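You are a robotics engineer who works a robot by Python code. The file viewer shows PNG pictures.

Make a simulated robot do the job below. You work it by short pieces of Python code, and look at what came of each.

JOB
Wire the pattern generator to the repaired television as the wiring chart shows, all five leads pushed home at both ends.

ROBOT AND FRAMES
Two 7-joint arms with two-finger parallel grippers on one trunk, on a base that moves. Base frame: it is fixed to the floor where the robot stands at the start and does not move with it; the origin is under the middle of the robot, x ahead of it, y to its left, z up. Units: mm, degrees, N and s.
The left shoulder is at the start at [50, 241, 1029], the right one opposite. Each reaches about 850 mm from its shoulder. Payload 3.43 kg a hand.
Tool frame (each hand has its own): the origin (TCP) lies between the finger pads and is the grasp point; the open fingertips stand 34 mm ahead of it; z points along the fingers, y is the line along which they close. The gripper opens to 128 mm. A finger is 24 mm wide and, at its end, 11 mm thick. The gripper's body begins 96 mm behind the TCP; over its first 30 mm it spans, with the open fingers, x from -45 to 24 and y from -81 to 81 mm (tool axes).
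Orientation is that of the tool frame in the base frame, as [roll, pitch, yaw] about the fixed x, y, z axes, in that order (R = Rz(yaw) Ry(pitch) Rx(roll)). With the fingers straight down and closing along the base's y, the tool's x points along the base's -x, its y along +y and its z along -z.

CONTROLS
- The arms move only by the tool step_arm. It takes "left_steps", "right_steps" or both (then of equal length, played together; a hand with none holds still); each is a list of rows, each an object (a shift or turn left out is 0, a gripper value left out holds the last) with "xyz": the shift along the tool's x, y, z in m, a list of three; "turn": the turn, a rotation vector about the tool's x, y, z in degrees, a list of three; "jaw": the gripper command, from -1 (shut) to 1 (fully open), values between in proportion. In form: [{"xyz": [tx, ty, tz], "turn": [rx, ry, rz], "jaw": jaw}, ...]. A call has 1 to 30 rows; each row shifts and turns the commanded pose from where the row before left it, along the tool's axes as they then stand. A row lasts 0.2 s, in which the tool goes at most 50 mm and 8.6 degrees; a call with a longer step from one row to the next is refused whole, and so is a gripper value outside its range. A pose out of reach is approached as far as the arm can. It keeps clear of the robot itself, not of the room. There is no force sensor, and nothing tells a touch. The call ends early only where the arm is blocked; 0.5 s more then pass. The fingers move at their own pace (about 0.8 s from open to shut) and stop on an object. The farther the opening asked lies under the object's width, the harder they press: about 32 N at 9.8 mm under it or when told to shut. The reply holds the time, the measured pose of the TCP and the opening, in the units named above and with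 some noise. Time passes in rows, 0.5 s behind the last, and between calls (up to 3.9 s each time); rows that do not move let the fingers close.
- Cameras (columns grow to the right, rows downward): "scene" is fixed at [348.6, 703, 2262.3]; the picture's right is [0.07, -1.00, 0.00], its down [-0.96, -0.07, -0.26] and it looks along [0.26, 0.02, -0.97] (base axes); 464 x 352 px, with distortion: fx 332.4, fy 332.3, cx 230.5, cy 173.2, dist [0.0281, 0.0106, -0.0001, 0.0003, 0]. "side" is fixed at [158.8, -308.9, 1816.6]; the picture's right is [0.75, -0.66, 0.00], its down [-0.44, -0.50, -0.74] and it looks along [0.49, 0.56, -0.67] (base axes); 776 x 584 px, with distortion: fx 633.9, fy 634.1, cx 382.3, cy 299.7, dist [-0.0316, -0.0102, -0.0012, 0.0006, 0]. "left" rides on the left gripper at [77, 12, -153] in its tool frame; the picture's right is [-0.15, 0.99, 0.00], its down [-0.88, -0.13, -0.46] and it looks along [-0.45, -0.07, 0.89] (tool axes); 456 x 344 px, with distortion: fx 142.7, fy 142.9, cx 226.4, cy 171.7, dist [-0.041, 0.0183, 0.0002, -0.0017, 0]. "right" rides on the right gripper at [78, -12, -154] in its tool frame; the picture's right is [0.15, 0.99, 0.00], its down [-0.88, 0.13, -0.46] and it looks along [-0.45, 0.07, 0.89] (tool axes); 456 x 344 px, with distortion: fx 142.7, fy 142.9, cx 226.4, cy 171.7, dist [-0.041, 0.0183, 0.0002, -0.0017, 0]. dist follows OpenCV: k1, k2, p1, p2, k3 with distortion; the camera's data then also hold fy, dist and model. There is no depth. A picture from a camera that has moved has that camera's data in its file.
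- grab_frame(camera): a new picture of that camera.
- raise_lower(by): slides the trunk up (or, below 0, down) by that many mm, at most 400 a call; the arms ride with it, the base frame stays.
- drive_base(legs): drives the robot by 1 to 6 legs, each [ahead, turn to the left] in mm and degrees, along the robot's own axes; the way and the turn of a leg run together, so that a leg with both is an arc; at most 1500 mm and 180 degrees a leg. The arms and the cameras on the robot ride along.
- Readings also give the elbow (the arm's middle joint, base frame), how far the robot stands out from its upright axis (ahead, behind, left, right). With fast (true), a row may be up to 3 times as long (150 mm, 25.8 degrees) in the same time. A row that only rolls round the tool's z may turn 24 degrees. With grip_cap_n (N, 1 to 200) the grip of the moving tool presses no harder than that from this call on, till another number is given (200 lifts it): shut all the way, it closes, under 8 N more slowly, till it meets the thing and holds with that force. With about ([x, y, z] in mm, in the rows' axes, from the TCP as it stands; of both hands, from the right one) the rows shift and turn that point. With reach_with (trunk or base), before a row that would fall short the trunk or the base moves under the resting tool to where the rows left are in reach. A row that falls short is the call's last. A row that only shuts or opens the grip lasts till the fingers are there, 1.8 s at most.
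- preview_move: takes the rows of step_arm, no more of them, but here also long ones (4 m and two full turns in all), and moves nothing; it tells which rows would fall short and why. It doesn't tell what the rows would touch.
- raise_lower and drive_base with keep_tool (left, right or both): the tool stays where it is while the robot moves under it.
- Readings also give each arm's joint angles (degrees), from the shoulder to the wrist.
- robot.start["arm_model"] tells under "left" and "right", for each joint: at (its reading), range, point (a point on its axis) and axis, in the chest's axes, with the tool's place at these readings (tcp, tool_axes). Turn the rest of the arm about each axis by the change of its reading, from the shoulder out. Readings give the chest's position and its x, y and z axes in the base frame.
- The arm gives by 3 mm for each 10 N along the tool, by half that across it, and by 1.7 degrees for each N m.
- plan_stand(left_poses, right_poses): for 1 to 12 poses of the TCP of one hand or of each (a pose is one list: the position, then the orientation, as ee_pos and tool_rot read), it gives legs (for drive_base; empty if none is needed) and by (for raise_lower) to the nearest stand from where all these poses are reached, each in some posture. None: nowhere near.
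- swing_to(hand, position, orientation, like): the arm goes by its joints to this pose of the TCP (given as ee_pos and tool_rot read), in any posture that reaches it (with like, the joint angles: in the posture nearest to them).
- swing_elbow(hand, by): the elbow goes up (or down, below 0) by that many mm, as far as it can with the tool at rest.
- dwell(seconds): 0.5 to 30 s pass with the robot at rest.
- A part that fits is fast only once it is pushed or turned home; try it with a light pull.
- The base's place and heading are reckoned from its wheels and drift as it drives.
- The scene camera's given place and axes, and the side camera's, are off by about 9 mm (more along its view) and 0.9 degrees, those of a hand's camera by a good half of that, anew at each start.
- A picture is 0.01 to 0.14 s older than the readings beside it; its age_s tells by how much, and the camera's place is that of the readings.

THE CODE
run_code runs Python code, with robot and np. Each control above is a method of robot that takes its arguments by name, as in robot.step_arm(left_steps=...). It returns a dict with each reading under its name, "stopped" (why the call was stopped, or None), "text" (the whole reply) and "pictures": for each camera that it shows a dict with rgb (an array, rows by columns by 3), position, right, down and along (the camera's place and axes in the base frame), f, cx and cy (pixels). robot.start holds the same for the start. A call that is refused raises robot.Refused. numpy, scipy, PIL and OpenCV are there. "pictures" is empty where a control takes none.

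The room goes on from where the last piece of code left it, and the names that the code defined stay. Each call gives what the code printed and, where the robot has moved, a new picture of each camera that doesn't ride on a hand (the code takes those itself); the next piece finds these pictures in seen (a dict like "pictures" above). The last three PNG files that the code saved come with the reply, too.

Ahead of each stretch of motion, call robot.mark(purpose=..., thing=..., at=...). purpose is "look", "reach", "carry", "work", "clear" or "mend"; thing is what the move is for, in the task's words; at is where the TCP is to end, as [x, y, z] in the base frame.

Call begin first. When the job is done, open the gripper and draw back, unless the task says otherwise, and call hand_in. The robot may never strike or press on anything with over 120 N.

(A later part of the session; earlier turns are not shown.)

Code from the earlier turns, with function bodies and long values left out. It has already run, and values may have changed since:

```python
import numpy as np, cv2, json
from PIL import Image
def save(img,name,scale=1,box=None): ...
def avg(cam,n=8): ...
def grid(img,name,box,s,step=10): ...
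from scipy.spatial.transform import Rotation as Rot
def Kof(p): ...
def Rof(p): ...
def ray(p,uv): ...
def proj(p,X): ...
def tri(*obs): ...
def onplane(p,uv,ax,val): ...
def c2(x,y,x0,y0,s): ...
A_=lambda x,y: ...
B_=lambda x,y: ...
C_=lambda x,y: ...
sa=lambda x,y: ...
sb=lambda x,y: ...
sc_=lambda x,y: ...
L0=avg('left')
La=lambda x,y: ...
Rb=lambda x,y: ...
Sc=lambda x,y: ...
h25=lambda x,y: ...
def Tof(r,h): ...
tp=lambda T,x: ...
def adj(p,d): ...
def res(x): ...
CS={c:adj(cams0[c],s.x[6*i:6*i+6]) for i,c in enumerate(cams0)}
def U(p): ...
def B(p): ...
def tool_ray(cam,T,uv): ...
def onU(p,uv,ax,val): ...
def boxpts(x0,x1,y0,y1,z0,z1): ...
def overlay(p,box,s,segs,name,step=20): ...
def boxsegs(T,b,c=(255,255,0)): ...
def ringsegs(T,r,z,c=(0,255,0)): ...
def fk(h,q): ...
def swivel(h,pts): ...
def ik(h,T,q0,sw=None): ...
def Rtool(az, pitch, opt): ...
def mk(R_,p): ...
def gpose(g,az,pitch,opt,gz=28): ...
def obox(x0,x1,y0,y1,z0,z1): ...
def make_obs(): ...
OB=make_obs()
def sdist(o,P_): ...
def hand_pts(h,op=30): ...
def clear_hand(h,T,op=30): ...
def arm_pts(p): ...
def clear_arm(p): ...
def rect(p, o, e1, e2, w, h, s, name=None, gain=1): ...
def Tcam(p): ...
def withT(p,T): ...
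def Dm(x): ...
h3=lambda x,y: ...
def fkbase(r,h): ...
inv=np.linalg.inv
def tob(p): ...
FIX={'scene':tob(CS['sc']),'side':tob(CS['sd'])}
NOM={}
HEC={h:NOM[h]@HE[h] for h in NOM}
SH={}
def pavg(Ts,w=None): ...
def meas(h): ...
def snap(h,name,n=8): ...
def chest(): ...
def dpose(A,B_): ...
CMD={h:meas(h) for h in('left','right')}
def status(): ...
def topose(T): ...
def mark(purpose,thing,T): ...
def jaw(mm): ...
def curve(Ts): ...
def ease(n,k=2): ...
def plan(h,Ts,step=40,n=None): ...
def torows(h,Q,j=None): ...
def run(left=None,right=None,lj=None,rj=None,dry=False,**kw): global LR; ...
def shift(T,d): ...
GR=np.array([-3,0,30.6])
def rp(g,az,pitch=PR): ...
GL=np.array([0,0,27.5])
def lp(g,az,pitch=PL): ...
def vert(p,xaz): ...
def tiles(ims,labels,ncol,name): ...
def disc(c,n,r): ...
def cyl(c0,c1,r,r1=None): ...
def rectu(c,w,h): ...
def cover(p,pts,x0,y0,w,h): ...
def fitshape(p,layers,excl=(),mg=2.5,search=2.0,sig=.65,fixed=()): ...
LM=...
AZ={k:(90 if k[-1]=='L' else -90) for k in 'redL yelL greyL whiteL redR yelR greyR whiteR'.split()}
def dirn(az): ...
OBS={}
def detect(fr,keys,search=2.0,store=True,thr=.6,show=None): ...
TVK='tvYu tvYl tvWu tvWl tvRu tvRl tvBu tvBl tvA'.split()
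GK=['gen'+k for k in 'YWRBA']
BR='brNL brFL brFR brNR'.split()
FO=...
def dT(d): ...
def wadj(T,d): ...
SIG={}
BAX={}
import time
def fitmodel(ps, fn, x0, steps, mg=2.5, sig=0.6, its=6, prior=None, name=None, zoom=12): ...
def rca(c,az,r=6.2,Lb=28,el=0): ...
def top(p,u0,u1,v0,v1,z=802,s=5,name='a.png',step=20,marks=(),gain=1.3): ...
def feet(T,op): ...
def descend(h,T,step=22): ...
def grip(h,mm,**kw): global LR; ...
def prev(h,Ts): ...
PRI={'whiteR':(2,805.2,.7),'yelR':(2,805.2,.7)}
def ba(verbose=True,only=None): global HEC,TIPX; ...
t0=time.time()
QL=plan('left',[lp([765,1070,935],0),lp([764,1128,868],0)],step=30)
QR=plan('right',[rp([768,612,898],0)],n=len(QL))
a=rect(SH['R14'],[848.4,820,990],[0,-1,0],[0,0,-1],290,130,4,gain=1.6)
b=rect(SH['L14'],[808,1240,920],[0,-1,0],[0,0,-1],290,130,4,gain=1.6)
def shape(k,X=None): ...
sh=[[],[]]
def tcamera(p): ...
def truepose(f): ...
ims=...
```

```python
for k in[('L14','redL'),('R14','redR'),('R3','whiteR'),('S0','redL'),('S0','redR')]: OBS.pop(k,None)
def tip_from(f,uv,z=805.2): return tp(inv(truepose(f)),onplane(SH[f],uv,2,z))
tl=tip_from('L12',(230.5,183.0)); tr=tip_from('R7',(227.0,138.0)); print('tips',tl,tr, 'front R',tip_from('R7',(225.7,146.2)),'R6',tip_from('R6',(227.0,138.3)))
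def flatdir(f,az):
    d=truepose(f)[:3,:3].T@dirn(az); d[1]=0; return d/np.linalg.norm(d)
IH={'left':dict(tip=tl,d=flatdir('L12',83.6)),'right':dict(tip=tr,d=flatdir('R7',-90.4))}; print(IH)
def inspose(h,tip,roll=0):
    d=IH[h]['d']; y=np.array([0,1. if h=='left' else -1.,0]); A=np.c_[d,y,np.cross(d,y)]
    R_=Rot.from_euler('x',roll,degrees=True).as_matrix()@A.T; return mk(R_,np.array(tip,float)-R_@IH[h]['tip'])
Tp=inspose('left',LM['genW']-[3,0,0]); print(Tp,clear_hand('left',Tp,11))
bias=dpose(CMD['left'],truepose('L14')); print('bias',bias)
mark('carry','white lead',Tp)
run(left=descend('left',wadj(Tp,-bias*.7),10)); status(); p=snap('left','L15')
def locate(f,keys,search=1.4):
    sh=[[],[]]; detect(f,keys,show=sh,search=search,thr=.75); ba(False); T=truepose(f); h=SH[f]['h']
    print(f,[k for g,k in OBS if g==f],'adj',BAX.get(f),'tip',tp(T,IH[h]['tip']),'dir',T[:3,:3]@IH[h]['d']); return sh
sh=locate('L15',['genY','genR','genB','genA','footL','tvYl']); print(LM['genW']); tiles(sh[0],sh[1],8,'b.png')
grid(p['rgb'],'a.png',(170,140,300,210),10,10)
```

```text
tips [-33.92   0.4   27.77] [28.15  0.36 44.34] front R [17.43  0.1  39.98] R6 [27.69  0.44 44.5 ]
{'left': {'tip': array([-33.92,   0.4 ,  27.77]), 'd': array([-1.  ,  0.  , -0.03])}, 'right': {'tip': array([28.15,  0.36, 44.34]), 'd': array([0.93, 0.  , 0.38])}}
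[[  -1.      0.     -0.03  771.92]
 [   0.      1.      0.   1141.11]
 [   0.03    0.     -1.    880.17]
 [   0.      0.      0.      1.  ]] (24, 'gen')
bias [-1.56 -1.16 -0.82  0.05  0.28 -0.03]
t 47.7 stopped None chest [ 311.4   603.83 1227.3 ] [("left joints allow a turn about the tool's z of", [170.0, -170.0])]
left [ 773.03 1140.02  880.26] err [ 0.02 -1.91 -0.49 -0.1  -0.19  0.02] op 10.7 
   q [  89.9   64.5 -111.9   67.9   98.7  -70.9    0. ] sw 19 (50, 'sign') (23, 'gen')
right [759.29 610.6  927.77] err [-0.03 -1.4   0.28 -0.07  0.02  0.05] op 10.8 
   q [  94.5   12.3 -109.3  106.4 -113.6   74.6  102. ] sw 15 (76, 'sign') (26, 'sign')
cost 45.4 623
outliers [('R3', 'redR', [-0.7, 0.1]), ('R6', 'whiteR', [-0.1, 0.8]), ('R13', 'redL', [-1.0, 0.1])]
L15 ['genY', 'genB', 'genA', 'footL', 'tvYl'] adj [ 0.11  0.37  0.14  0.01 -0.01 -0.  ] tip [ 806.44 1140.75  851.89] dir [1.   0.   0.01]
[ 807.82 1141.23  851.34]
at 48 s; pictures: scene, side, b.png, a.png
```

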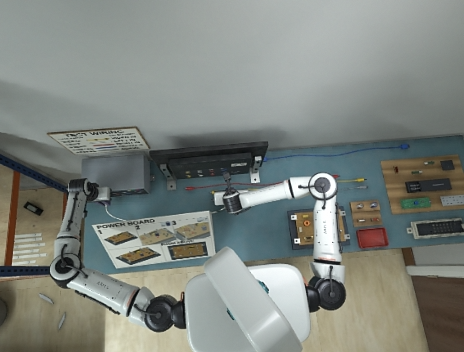

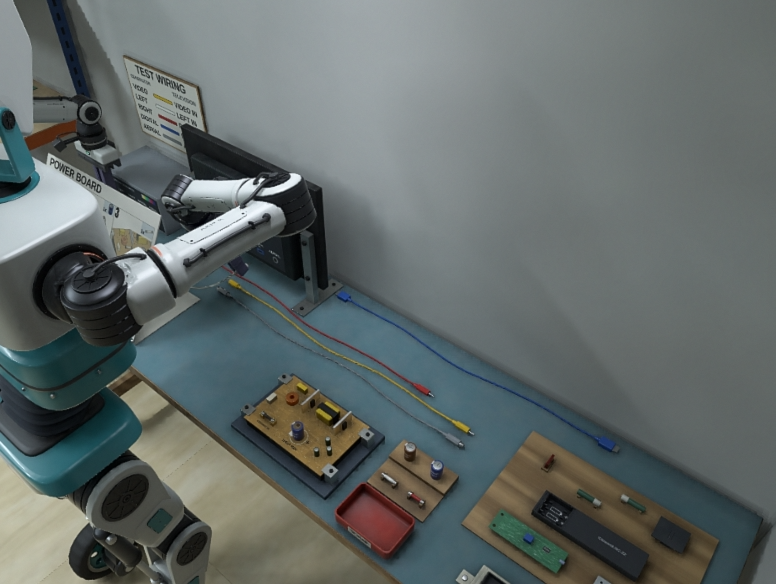

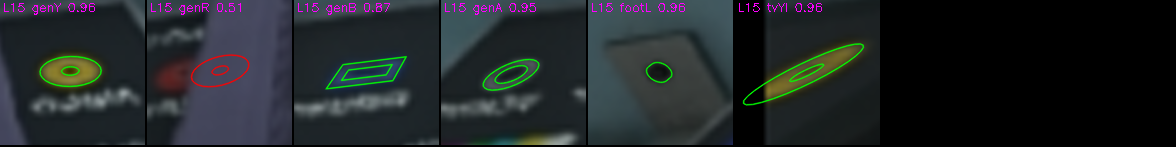

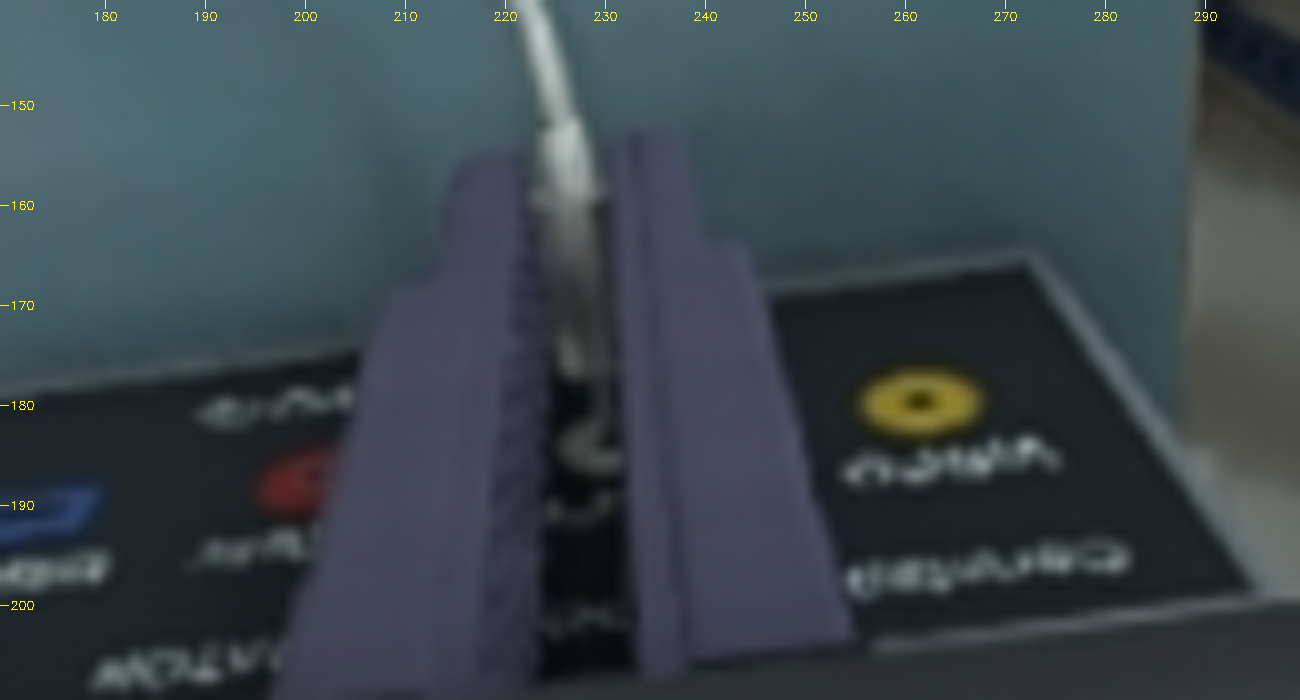

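```python
def line(h,d,n,lead=None):
    # n even rows along d (bench axes); 'lead' is a small sideways shift made in the first row
    l=np.zeros(3) if lead is None else np.array(lead,float)
    return [shift(CMD[h],l+np.array(d,float)*(i+1)/n) for i in range(n)]
OBS.pop(('R13','redL'),None)
mark('work','white lead',shift(CMD['left'],[7,0,0]))
run(left=line('left',[7,0,0],4,[0,.5,-.5])); status(); p=snap('left','L16')
sh=locate('L16',['genY','genB','genA','footL']); print(LM['genW'],dpose(CMD['left'],truepose('L16')))
grid(p['rgb'],'a.png',(170,140,300,210),10,10)
```

```text
t 48.7 stopped None chest [ 310.71  602.73 1227.2 ] [("left joints allow a turn about the tool's z of", [170.0, -170.0])]
left [ 773.06 1141.36  880.48] err [-6.95 -1.06  0.23 -0.23  0.5   0.01] op 10.7 
   q [  89.4   63.4 -111.7   66.    99.4  -71.8   -1. ] sw 19 (50, 'sign') (22, 'gen')
right [758.52 610.27 928.47] err [-0.8  -1.73  0.97 -0.05 -0.12  0.04] op 10.8 
   q [  94.5   12.3 -109.3  106.4 -113.7   74.6  102. ] sw 15 (77, 'sign') (25, 'sign')
cost 46.0 635
outliers [('R3', 'redR', [-0.7, 0.1]), ('L3', 'whiteR', [-0.8, 0.0]), ('R6', 'whiteR', [-0.1, 0.8]), ('R14', 'redL', [-0.8, 0.2])]
L16 ['genY', 'genB', 'genA', 'footL'] adj [ 0.6  -0.04  0.26  0.02 -0.01  0.01] tip [ 806.62 1141.63  851.83] dir [ 1.    0.   -0.01]
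[ 807.67 1141.32  851.01] [-6.36 -1.1   0.49 -0.22  0.49  0.02]
at 49 s; pictures: scene, side, a.png
```

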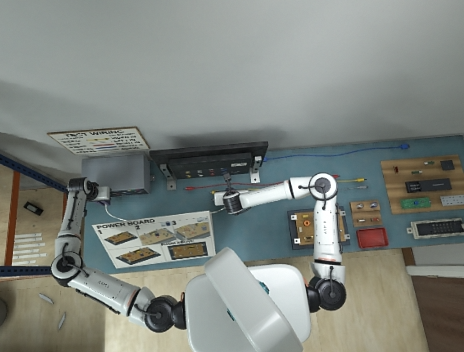

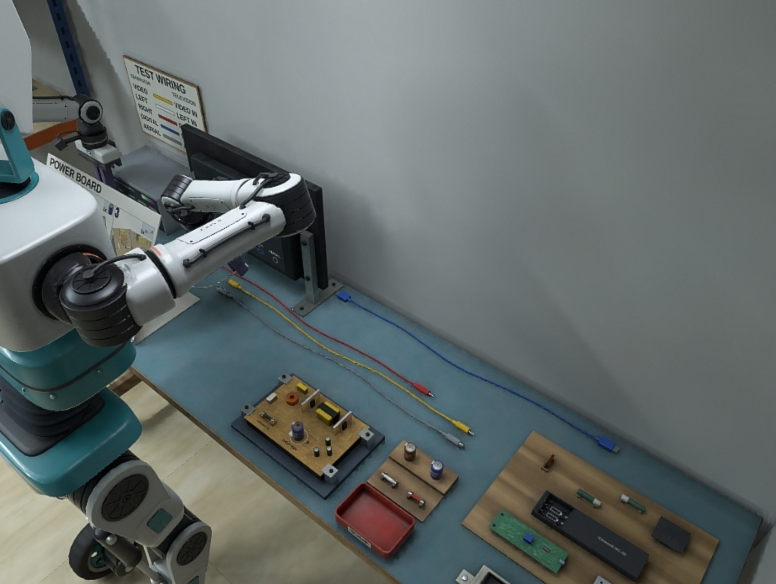

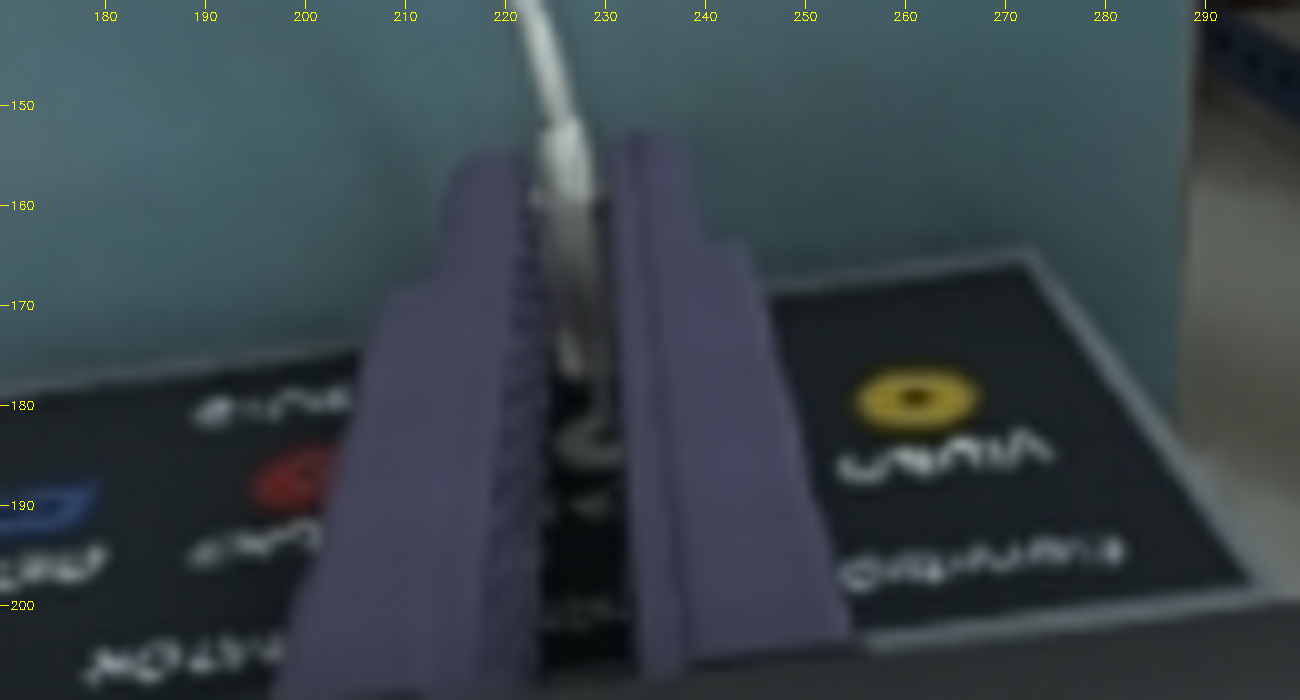

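```python
snap('left','L16b',30)
mark('mend','white lead',shift(CMD['left'],[-8,0,0]))
run(left=line('left',[-8,0,0],2)); status(); p=snap('left','L17',30)
sh=locate('L17',['genY','genB','genA','footL']); print(LM['genW'],dpose(CMD['left'],truepose('L17')))
def zoomed(p,box,s,segs=(),lo=10,hi=110,gray=False):
    x0,y0,x1,y1=box; im=cv2.resize(p['rgb'][y0:y1,x0:x1].astype(np.float32),None,fx=s,fy=s,interpolation=cv2.INTER_CUBIC); im=(np.clip((im-lo)/(hi-lo),0,1)*255).astype(np.uint8)
    for l,c in segs: cv2.polylines(im,[cv2.convexHull(np.round(((proj(p,l)-[x0,y0]+.5)*s-.5)*16).astype(np.int32))],True,c,1,cv2.LINE_AA,4)
    return im
def plugsegs(f,h=None):
    h=h or SH[f]['h']; T=truepose(f); t=tp(T,IH[h]['tip']); d=T[:3,:3]@IH[h]['d']; return [(cyl(t,t-12*d,1.6),(255,0,0)),(cyl(t-12*d,t-40*d,6),(255,0,0))]
ims=[]
for f in('L15','L16b','L17'): ims.append(zoomed(SH[f],(220,172,238,192),26))
for f,g in(('L15','L15'),('L16','L16'),('L17','L17')): ims.append(zoomed(SH[f],(220,172,238,192),26,plugsegs(f)+[(l,(0,255,0)) for l in shape('genW')[0]]))
tiles(ims,['']*6,3,'a.png')
```

```text
t 49.7 stopped None chest [ 311.51  603.31 1226.7 ] [("left joints allow a turn about the tool's z of", [170.0, -170.0])]
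left [ 772.42 1140.67  879.84] err [ 0.41 -1.76 -0.41 -0.14 -0.18  0.02] op 10.7 
   q [  89.6   64.7 -111.6   68.1   98.5  -70.9    0. ] sw 19 (48, 'sign') (23, 'gen')
right [758.78 610.1  927.98] err [-0.54 -1.9   0.48 -0.14 -0.02  0.04] op 10.8 
   q [  94.5   12.3 -109.3  106.4 -113.6   74.6  102. ] sw 15 (76, 'sign') (25, 'sign')
cost 47.4 649
outliers [('R3', 'redR', [-0.7, 0.1]), ('L3', 'whiteR', [-0.8, 0.0]), ('R6', 'whiteR', [-0.1, 0.8]), ('R14', 'redL', [-0.7, 0.2])]
L17 ['genY', 'genB', 'genA', 'footL'] adj [-0.19  0.35 -0.52  0.04  0.01  0.  ] tip [ 805.52 1141.37  850.78] dir [1.   0.   0.01]
[ 807.66 1141.19  851.14] [ 0.22 -1.41 -0.94 -0.09 -0.16  0.02]
at 50 s; pictures: scene, side, a.png
```

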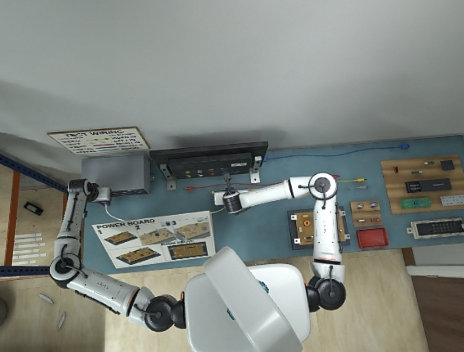

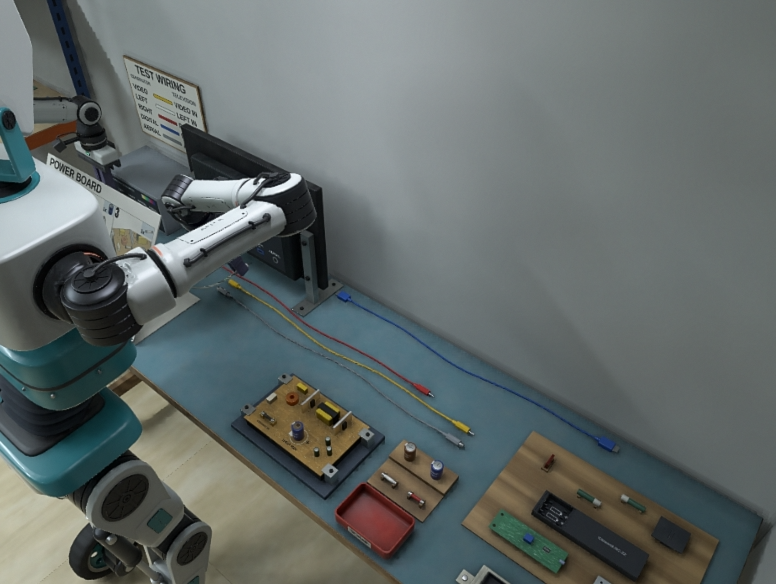

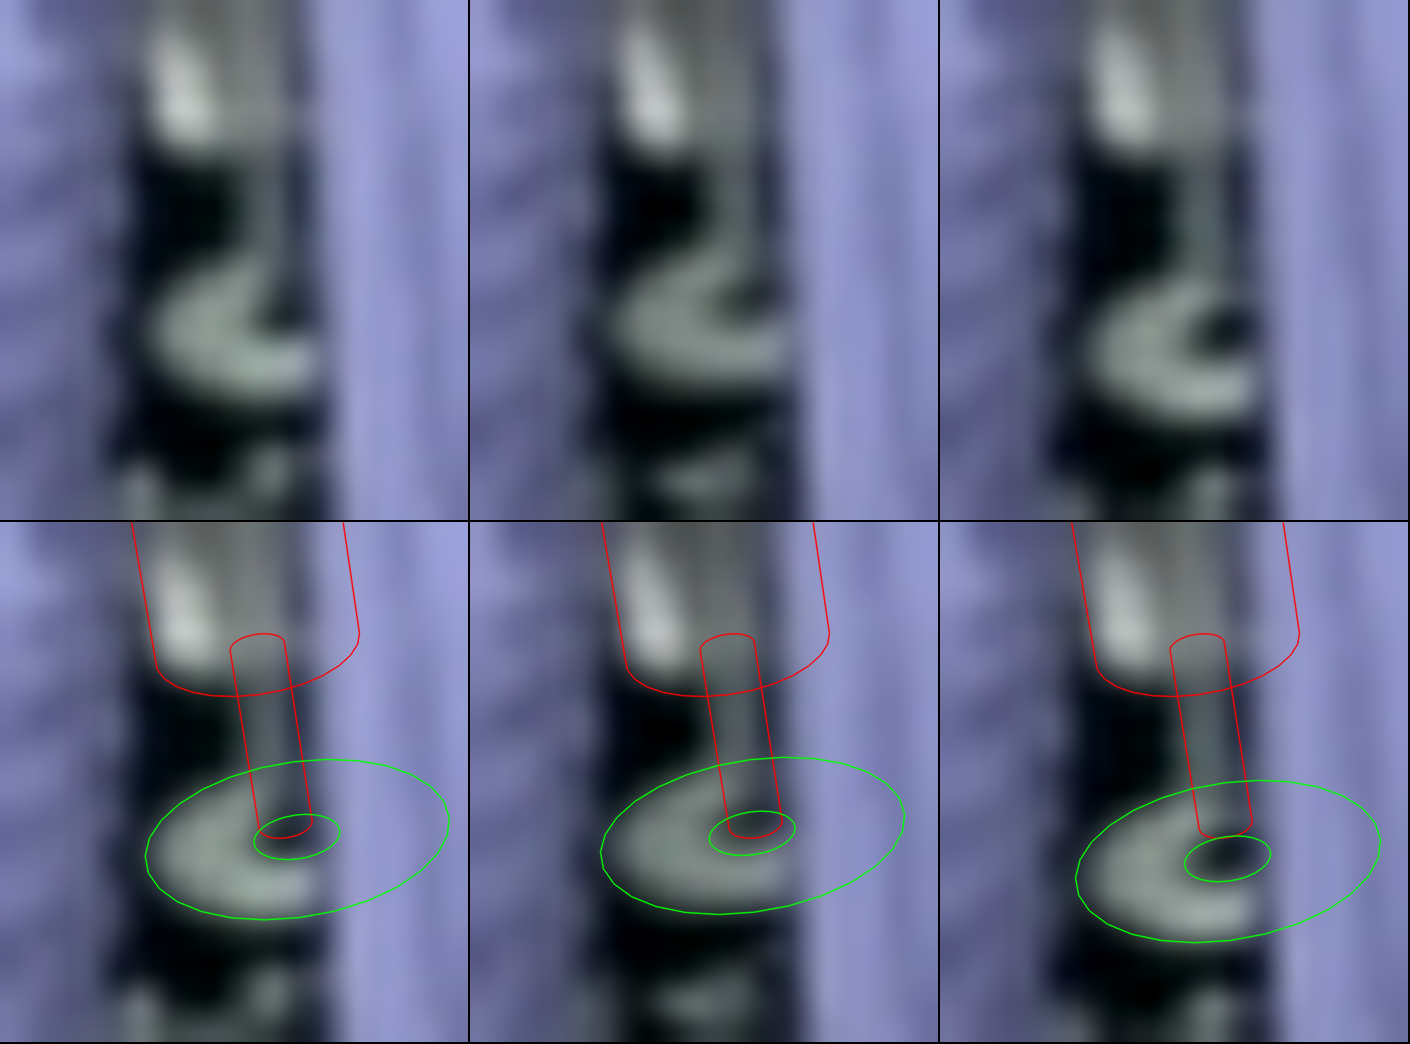

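```python
IH['left']['tip']=IH['left']['tip']-1.0*IH['left']['d']
mark('work','white lead',shift(CMD['left'],[5.5,0,3.3]))
Q=[shift(CMD['left'],d) for d in([0,.1,2.2],[.3,.2,3.3],[1.5,.2,3.3],[3.5,.2,3.3],[5.5,.2,3.3])]
run(left=Q); status(); p=snap('left','L18',20)
sh=locate('L18',['genY','genB','genA','footL']); print(LM['genW'],dpose(CMD['left'],truepose('L18')))
tiles([zoomed(SH['L18'],(220,172,238,192),26),zoomed(SH['L18'],(220,172,238,192),26,plugsegs('L18')+[(l,(0,255,0)) for l in shape('genW')[0]])],['']*2,2,'a.png')
```

```text
t 51.0 stopped None chest [ 311.17  603.06 1226.8 ] [("left joints allow a turn about the tool's z of", [170.0, -170.0])]
left [ 776.53 1141.38  883.05] err [-0.98 -1.25 -0.5  -0.16 -0.01 -0.15] op 10.7 
   q [  89.5   63.8 -111.1   66.5   98.9  -71.7   -0.7] sw 18 (51, 'sign') (19, 'gen')
right [758.47 610.12 928.17] err [-0.85 -1.88  0.68 -0.14 -0.04  0.05] op 10.8 
   q [  94.5   12.3 -109.3  106.4 -113.6   74.6  102. ] sw 15 (76, 'sign') (25, 'sign')
cost 48.5 663
outliers [('R3', 'redR', [-0.7, 0.1]), ('L3', 'whiteR', [-0.8, 0.0]), ('R6', 'whiteR', [-0.1, 0.8]), ('R14', 'redL', [-0.7, 0.2])]
L18 ['genY', 'genB', 'genA', 'footL'] adj [-0.16 -0.16 -0.27  0.01 -0.    0.04] tip [ 808.58 1141.48  854.15] dir [ 1. -0.  0.]
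[ 807.78 1141.25  851.09] [-1.15 -1.41 -0.77 -0.15 -0.01 -0.11]
at 51 s; pictures: scene, side, a.png
```

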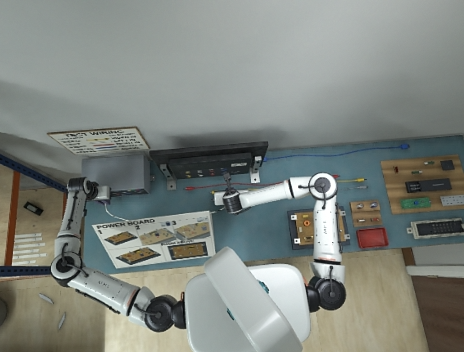

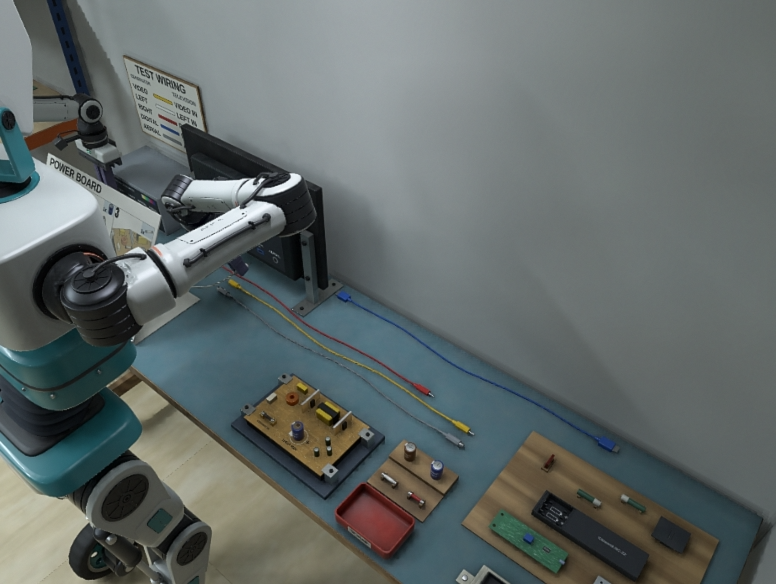

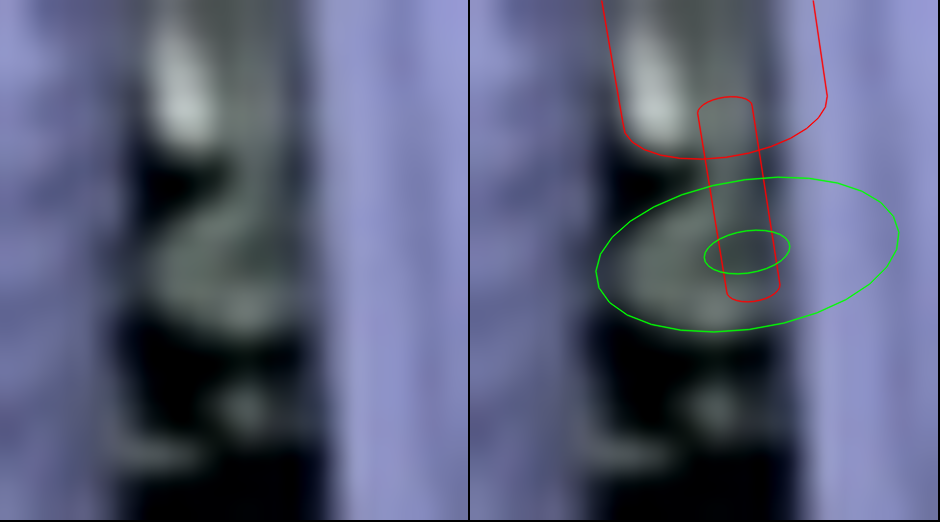

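```python
mark('work','white lead',shift(CMD['left'],[10.5,0,0]))
run(left=line('left',[10.5,0,0],5)); status(); p=snap('left','L19',20)
sh=locate('L19',['genY','genB','genA','footL']); print(LM['genW'],dpose(CMD['left'],truepose('L19')))
tiles([zoomed(SH['L19'],(215,148,243,192),16),zoomed(SH['L19'],(215,148,243,192),16,plugsegs('L19')+[(l,(0,255,0)) for l in shape('genW')[0]])],['']*2,2,'a.png')
```

```text
t 52.3 stopped None chest [ 312.55  602.83 1228.4 ] [("left joints allow a turn about the tool's z of", [170.0, -170.0])]
left [ 783.38 1141.34  883.24] err [-4.63 -1.29 -0.31 -0.28  0.79 -0.28] op 10.7 
   q [  90.4   61.2 -113.4   62.9  101.5  -72.1   -2.5] sw 20 (57, 'sign') (12, 'gen')
right [758.26 610.29 928.59] err [-1.06 -1.71  1.09 -0.07 -0.02  0.08] op 10.8 
   q [  94.5   12.3 -109.3  106.4 -113.6   74.6  102. ] sw 15 (78, 'sign') (25, 'sign')
cost 49.2 677
outliers [('R3', 'redR', [-0.7, 0.1]), ('L3', 'whiteR', [-0.8, 0.0]), ('R6', 'whiteR', [-0.1, 0.8]), ('R14', 'redL', [-0.7, 0.2])]
L19 ['genY', 'genB', 'genA', 'footL'] adj [-0.37 -0.03 -0.02 -0.01  0.    0.02] tip [ 814.82 1141.41  854.14] dir [ 1.   -0.   -0.01]
[ 807.9  1141.24  851.05] [-5.   -1.32 -0.33 -0.29  0.8  -0.26]
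at 52 s; pictures: scene, side, a.png
```

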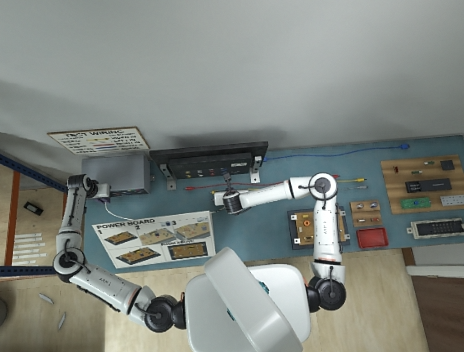

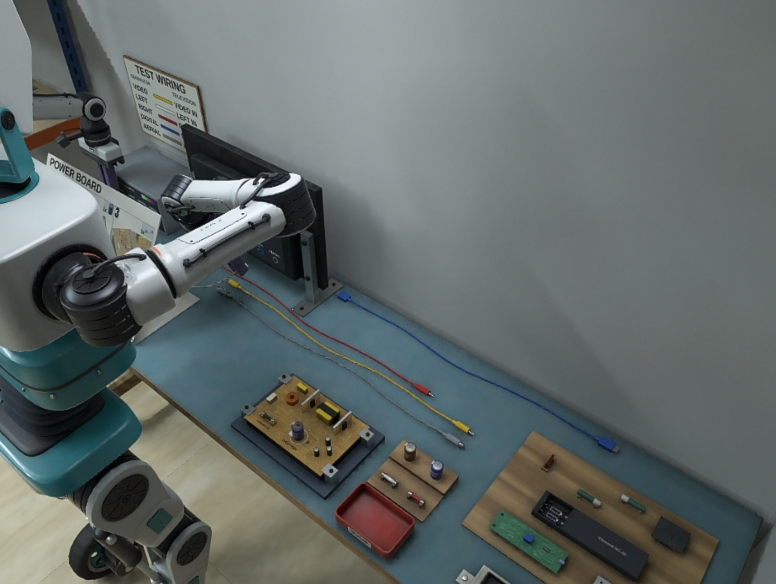

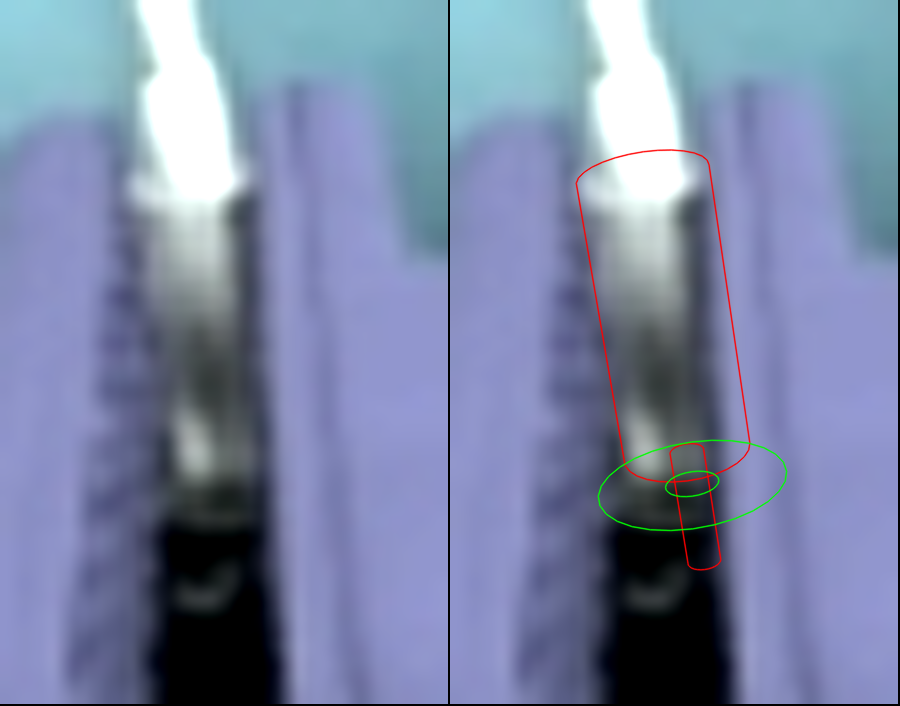

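```python
mark('work','white lead',shift(CMD['left'],[3,0,0]))
run(left=line('left',[3,0,0],2)); status(); p=snap('left','L20',20)
sh=locate('L20',['genY','genB','genA','footL']); print(LM['genW'],dpose(CMD['left'],truepose('L20')))
tiles([zoomed(SH['L20'],(215,148,243,192),16),zoomed(SH['L20'],(215,148,243,192),16,plugsegs('L20')+[(l,(0,255,0)) for l in shape('genW')[0]])],['']*2,2,'a.png')
```

```text
t 53.0 stopped None chest [ 312.89  603.08 1228.3 ] [("left joints allow a turn about the tool's z of", [170.0, -170.0])]
left [ 786.11 1141.91  882.91] err [-4.91 -0.72 -0.64 -0.22  0.85 -0.11] op 10.7 
   q [  90.2   60.4 -113.3   61.8  101.7  -72.2   -2.8] sw 20 (59, 'sign') (9, 'gen')
right [758.54 610.37 928.49] err [-0.78 -1.63  0.99 -0.08 -0.01  0.08] op 10.8 
   q [  94.5   12.3 -109.3  106.4 -113.6   74.6  102. ] sw 15 (78, 'sign') (25, 'sign')
cost 51.6 691
outliers [('R3', 'redR', [-0.7, 0.1]), ('L3', 'whiteR', [-0.8, 0.0]), ('R6', 'whiteR', [-0.1, 0.8]), ('R14', 'redL', [-0.7, 0.2])]
L20 ['genY', 'genB', 'genA', 'footL'] adj [ 0.67 -0.4   0.36 -0.04 -0.02  0.01] tip [ 818.56 1141.71  854.17] dir [ 1.   -0.   -0.01]
[ 807.76 1141.34  851.08] [-4.24 -1.12 -0.28 -0.26  0.83 -0.1 ]
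at 53 s; pictures: scene, side, a.png
```

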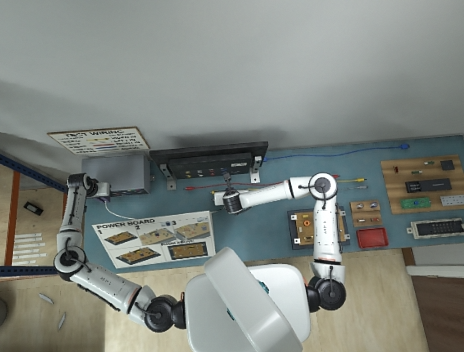

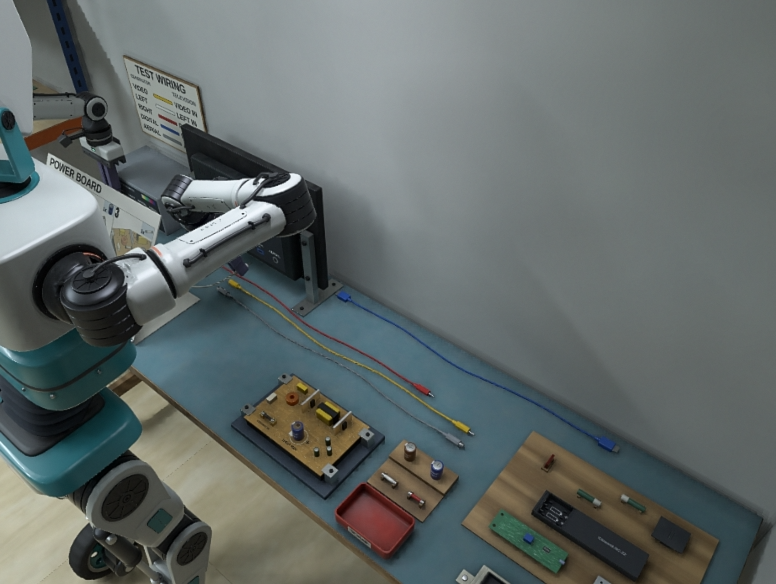

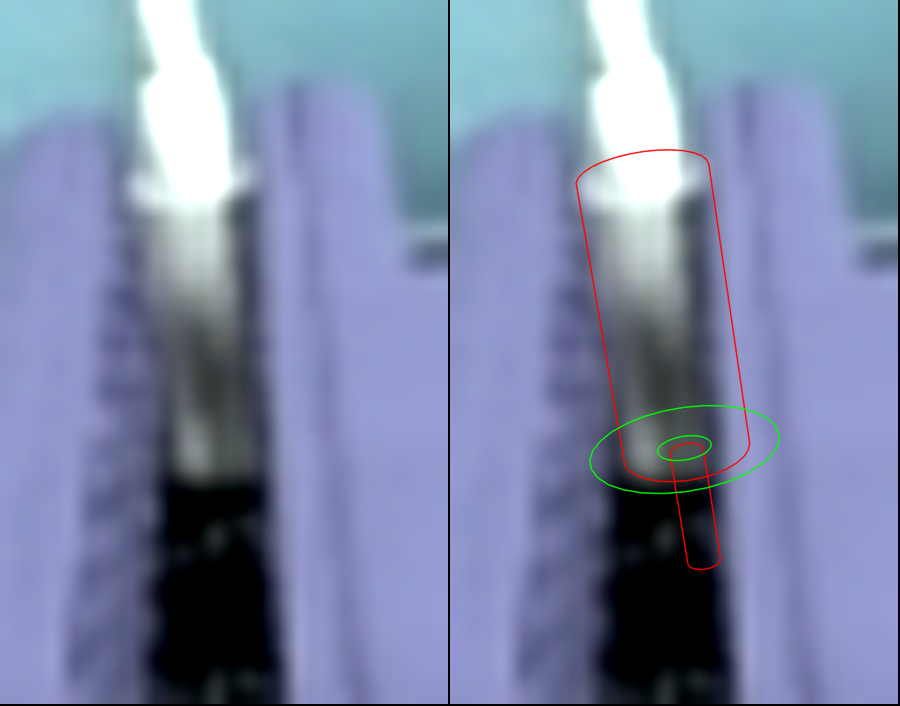

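```python
mark('work','white lead',shift(CMD['left'],[2,0,0]))
run(left=line('left',[2,0,0],1)); status(); p=snap('left','L21',20)
sh=locate('L21',['genY','genB','genA','footL']); print(LM['genW'],dpose(CMD['left'],truepose('L21')))
tiles([zoomed(SH['L21'],(215,148,243,192),16),zoomed(SH['L21'],(215,148,243,192),16,plugsegs('L21')+[(l,(0,255,0)) for l in shape('genW')[0]])],['']*2,2,'a.png')
print([ (f,OBS[f,'genY'],OBS[f,'genA']) for f in('L15','L16','L17','L18','L19','L20','L21')])
```

```text
t 53.4 stopped None chest [ 312.69  603.11 1228.4 ] [("left joints allow a turn about the tool's z of", [170.0, -170.0])]
left [ 786.13 1141.87  882.92] err [-6.88 -0.76 -0.63 -0.19  0.84 -0.08] op 10.7 
   q [  90.1   60.4 -113.3   61.8  101.7  -72.1   -2.7] sw 20 (58, 'sign') (9, 'gen')
right [758.37 610.46 928.59] err [-0.95 -1.54  1.09 -0.08 -0.01  0.08] op 10.8 
   q [  94.5   12.3 -109.3  106.4 -113.6   74.6  102. ] sw 15 (78, 'sign') (25, 'sign')
cost 53.5 705
outliers [('R3', 'redR', [-0.7, 0.1]), ('L3', 'whiteR', [-0.9, 0.0]), ('R6', 'whiteR', [-0.1, 0.7]), ('R14', 'redL', [-0.8, 0.2])]
L21 ['genY', 'genB', 'genA', 'footL'] adj [ 0.6  -0.36  0.31 -0.03 -0.02  0.01] tip [ 818.53 1141.75  854.14] dir [ 1.   -0.   -0.01]
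[ 807.65 1141.43  851.11] [-6.28 -1.12 -0.32 -0.23  0.82 -0.07]
[('L15', array([261.57, 179.69]), array([144.57, 194.37])), ('L16', array([261.15, 179.35]), array([144.14, 194.14])), ('L17', array([261.47, 180.5 ]), array([143.92, 195.32])), ('L18', array([260.92, 177.3 ]), array([144.17, 192.21])), ('L19', array([260.67, 173.77]), array([143.06, 189.1 ])), ('L20', array([260.52, 171.2 ]), array([141.79, 186.93])), ('L21', array([260.54, 171.2 ]), array([141.75, 186.91]))]
at 53 s; pictures: scene, side, a.png
```

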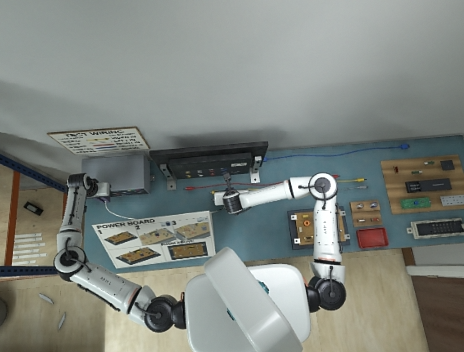

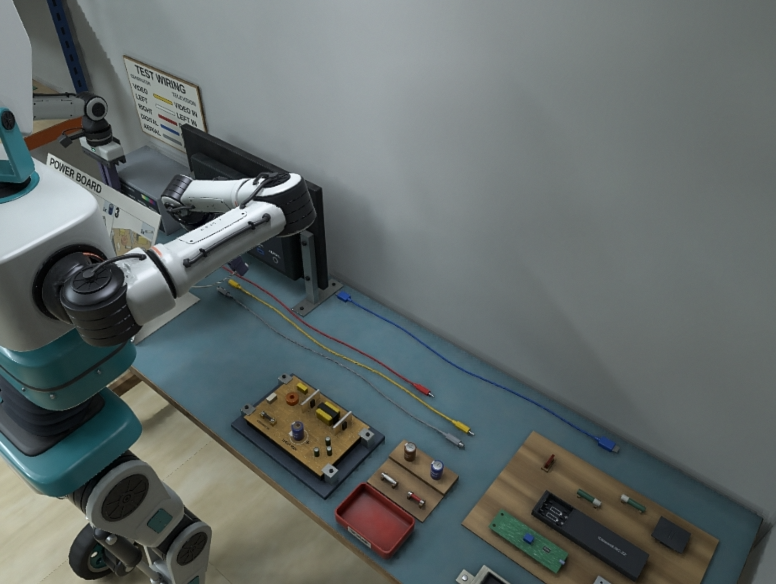

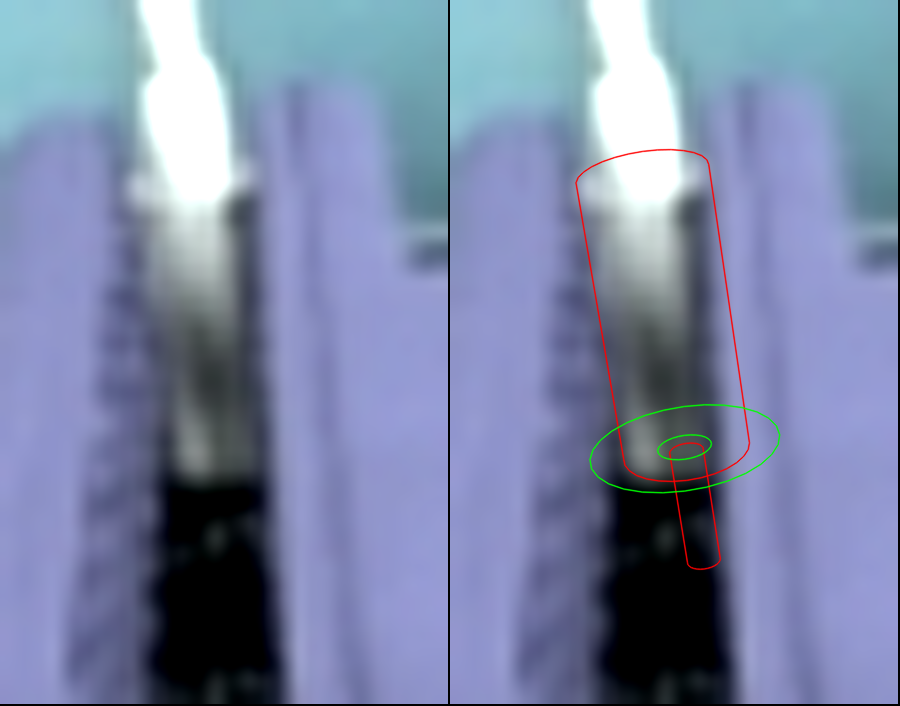

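```python
mark('work','white lead',shift(CMD['left'],[-8,0,0]))
run(left=line('left',[-8,0,0],3)); status(); p=snap('left','L22',12)
sh=locate('L22',['genY','genB','genA','footL']); print(dpose(CMD['left'],truepose('L22')),OBS['L22','genY'],OBS['L22','genA'])
for f in('R6','R7'): print(f,truepose(f)[:3,3])
p=SH['R14']; T=truepose('R14')
# plug in the right hand, fitted in tool axes
def rca_t(tip,d,r=6,Lb=28,Lp=12,rp_=1.6): return [cyl(tip-(Lp+Lb)*d,tip-(Lp+Lb+9)*d,3.8,3.2),cyl(tip,tip-Lp*d,rp_),cyl(tip-Lp*d,tip-(Lp+Lb)*d,r)]
ims=[]
for f in('R7','R13','R14'): ims.append(zoomed(tcamera(SH[f]),(214,132,238,178),14,[(l,(255,0,0)) for l in rca_t(IH['right']['tip'],IH['right']['d'])],0,255))
tiles(ims,['']*3,3,'a.png')
```

```text
t 54.2 stopped None chest [ 312.96  604.69 1226.4 ] [("left joints allow a turn about the tool's z of", [170.0, -170.0])]
left [ 785.92 1141.65  881.96] err [ 0.9  -0.97 -1.59 -0.19 -0.24 -0.11] op 10.7 
   q [  90.5   61.9 -113.1   64.1  100.7  -71.    -1.8] sw 20 (55, 'sign') (10, 'gen')
right [759.93 611.14 927.49] err [ 0.61 -0.86 -0.   -0.07  0.13  0.03] op 10.8 
   q [  94.5   12.3 -109.3  106.4 -113.6   74.6  102. ] sw 15 (75, 'sign') (26, 'sign')
cost 54.5 719
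outliers [('R3', 'redR', [-0.7, 0.1]), ('L3', 'whiteR', [-0.9, 0.0]), ('R6', 'whiteR', [-0.1, 0.7]), ('R14', 'redL', [-0.8, 0.2])]
L22 ['genY', 'genB', 'genA', 'footL'] adj [ 0.34 -0.23  0.4  -0.02 -0.01 -0.01] tip [ 818.59 1141.65  853.87] dir [ 1.   -0.    0.01]
[ 1.25 -1.2  -1.19 -0.2  -0.25 -0.12] [260.54 171.18] [141.66 187.03]
R6 [734.7  217.81 836.  ]
R7 [734.32 218.62 835.64]
at 54 s; pictures: scene, side, a.png
```

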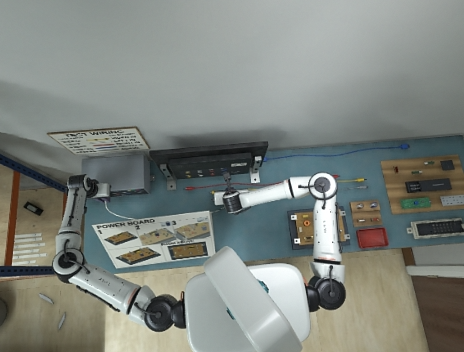

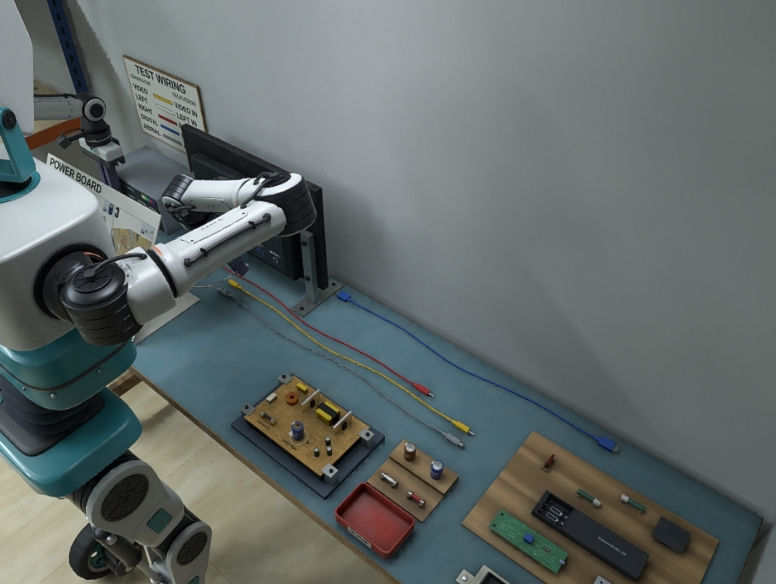

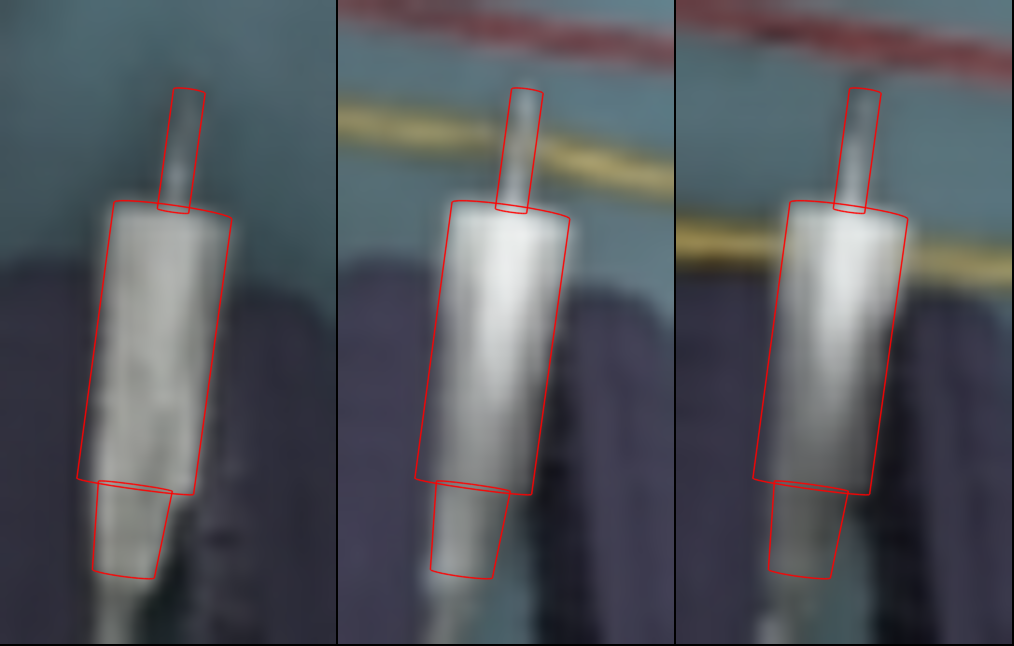

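```python
PRI.clear()
for k in[('R3','redR'),('L3','whiteR'),('R14','redL')]: OBS.pop(k,None)
ba(only=['genW','tvWl','whiteR','whiteL2','yelL','footR','brFR'])
for f in('R6','R7','L11','L12','L22'): print(f,truepose(f)[:3,3])
for k in('whiteR','yelL','yelR','redR','redL','whiteL','whiteL2'):
    o=[(SH[f],uv) for (f,g),uv in OBS.items() if g==k and SH[f]['h'] in NOM]; print(k,len(o),*tri(*o))
```

```text
cost 52.4 710
left [  81.1    12.18 -161.76] [-0.03  0.3  -9.69  0.29 -0.24 -0.02] sd [0.37 0.5  0.89 0.06 0.06 0.05]
right [  76.56  -10.58 -155.14] [ 0.8   2.05 -0.56 -0.14  0.78  0.04] sd [0.32 0.47 0.89 0.07 0.05 0.06]
L19 [-0.52  0.09 -0.12  0.    0.01  0.01] rms 0.12
L20 [ 0.57 -0.34  0.29 -0.03 -0.02  0.01] rms 0.06
L21 [ 0.56 -0.33  0.27 -0.03 -0.02  0.01] rms 0.07
L22 [ 0.34 -0.23  0.4  -0.02 -0.01 -0.01] rms 0.05
brFR [643.61 128.74 836.7 ] [0.4  0.45 0.99]
footR [833.83 488.87 801.53] [0.3  0.29 0.91]
genW [ 807.55 1141.47  851.11] [0.47 0.31 1.05]
tvWl [848.44 728.68 890.62] [0.26 0.26 0.91]
whiteL2 [711.96 503.09 804.31] [0.58 1.19 3.49]
whiteR [733.8  201.83 805.46] [0.44 0.54 1.02]
yelL [790.28 673.89 805.47] [0.38 0.39 0.97]
outliers [('R13', 'redR', [0.7, 0.3])]
R6 [734.7  217.81 836.01]
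R7 [734.33 218.61 835.65]
L11 [711.89 496.23 833.33]
L12 [711.89 495.17 833.9 ]
L22 [ 786.26 1141.43  882.36]
whiteR 3 [733.9  201.47 805.72] [0.11 0.52 0.6 ]
yelL 9 [790.22 673.62 805.63] [1.42 0.23 0.89 0.65 0.41 0.62 0.45 0.25 0.8 ]
yelR 4 [790.86  12.62 803.96] [0.18 0.37 0.32 0.12]
redR 5 [817.46 128.01 801.84] [0.52 0.1  0.1  0.3  0.4 ]
redL 5 [818.07 787.29 799.26] [0.26 0.68 0.33 0.01 0.49]
whiteL 5 [732.81 863.4  806.  ] [0.71 0.47 0.21 0.32 0.28]
whiteL2 3 [711.92 503.23 803.35] [0.26 0.62 0.47]
at 54 s; pictures: none, as the robot has not moved
```

```python
ZP=802.2
IH['right']=dict(tip=tip_from('R7',(227.1,137.4),ZP),d=flatdir('R7',-90.4)); IH['left']=dict(tip=tip_from('L12',(230.4,182.4),ZP),d=flatdir('L12',83.6))
print(IH,'left home tip',tp(truepose('L22'),IH['left']['tip']))
mark('clear','white lead',CMD['left']); grip('left',24)
bias=dpose(CMD['right'],truepose('R14')); print(bias)
Tp=wadj(inspose('right',LM['tvWl']-[3,0,0]),-bias*.7)
QL=plan('left',[shift(CMD['left'],[-6,0,40]),lp([770,1080,950],0),lp([768,985,965],0)],step=30)
QR=plan('right',[rp([796,670,897],0),shift(Tp,[-2,-5,0]),Tp],n=len(QL))
print([clear_hand('left',T,24)[0] for T in QL],[clear_hand('right',T,11)[0] for T in QR])
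mark('carry','white lead',Tp)
run(left=QL,right=QR); status(); p=snap('right','R23',16); snap('left','L23',16)
sh=locate('R23',TVK+['footL','footR']); print(LM['tvWl'],dpose(CMD['right'],truepose('R23'))); tiles(sh[0],sh[1],10,'b.png')
save(p['rgb'],'r.png',3); save(SH['L23']['rgb'],'l.png',3)
```

```text
{'left': {'tip': array([-34.43,   0.31,  30.72]), 'd': array([-1.  ,  0.  , -0.03])}, 'right': {'tip': array([28.25,  0.51, 47.62]), 'd': array([0.93, 0.  , 0.38])}} left home tip [ 820.03 1141.55  850.93]
[ 0.05 -1.52 -0.05 -0.13  0.07  0.03]
[12, 16, 20, 26, 38, 45, 51, 54, 56, 56] [25, 28, 31, 28, 29, 29, 30, 27, 25, 23]
t 57.5 stopped None chest [ 311.54  602.9  1225.6 ] [("left joints allow a turn about the tool's z of", [200.0, -140.0]), ("right joints allow a turn about the tool's z of", [100.0, -260.0])]
left [767.24 981.76 993.04] err [-1.72 -3.24  0.55  0.06 -0.06 -0.1 ] op 23.3 
   q [ 104.6   61.4 -109.1   94.6   97.4  -85.1   29.7] sw 9 (132, 'sign') (57, 'gen')
right [800.04 728.91 924.31] err [-1.24 -1.34  0.2   0.18 -0.17  0.06] op 10.8 
   q [  90.4   -8.9 -106.2   75.9 -108.8   73.8   92.4] sw 13 (53, 'sign') (24, 'housing')
cost 53.8 732
outliers [('R13', 'redR', [0.8, 0.3])]
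R23 ['tvYu', 'tvYl', 'tvWu', 'tvWl', 'tvRu', 'tvBu', 'footL', 'footR'] adj [ 0.34  0.12  0.11 -0.01  0.01  0.02] tip [844.62 728.72 891.13] dir [1. 0. 0.]
[848.39 728.61 890.61] [-0.91 -1.22  0.31  0.17 -0.16  0.08]
at 57 s; pictures: scene, side, b.png, r.png, l.png
```

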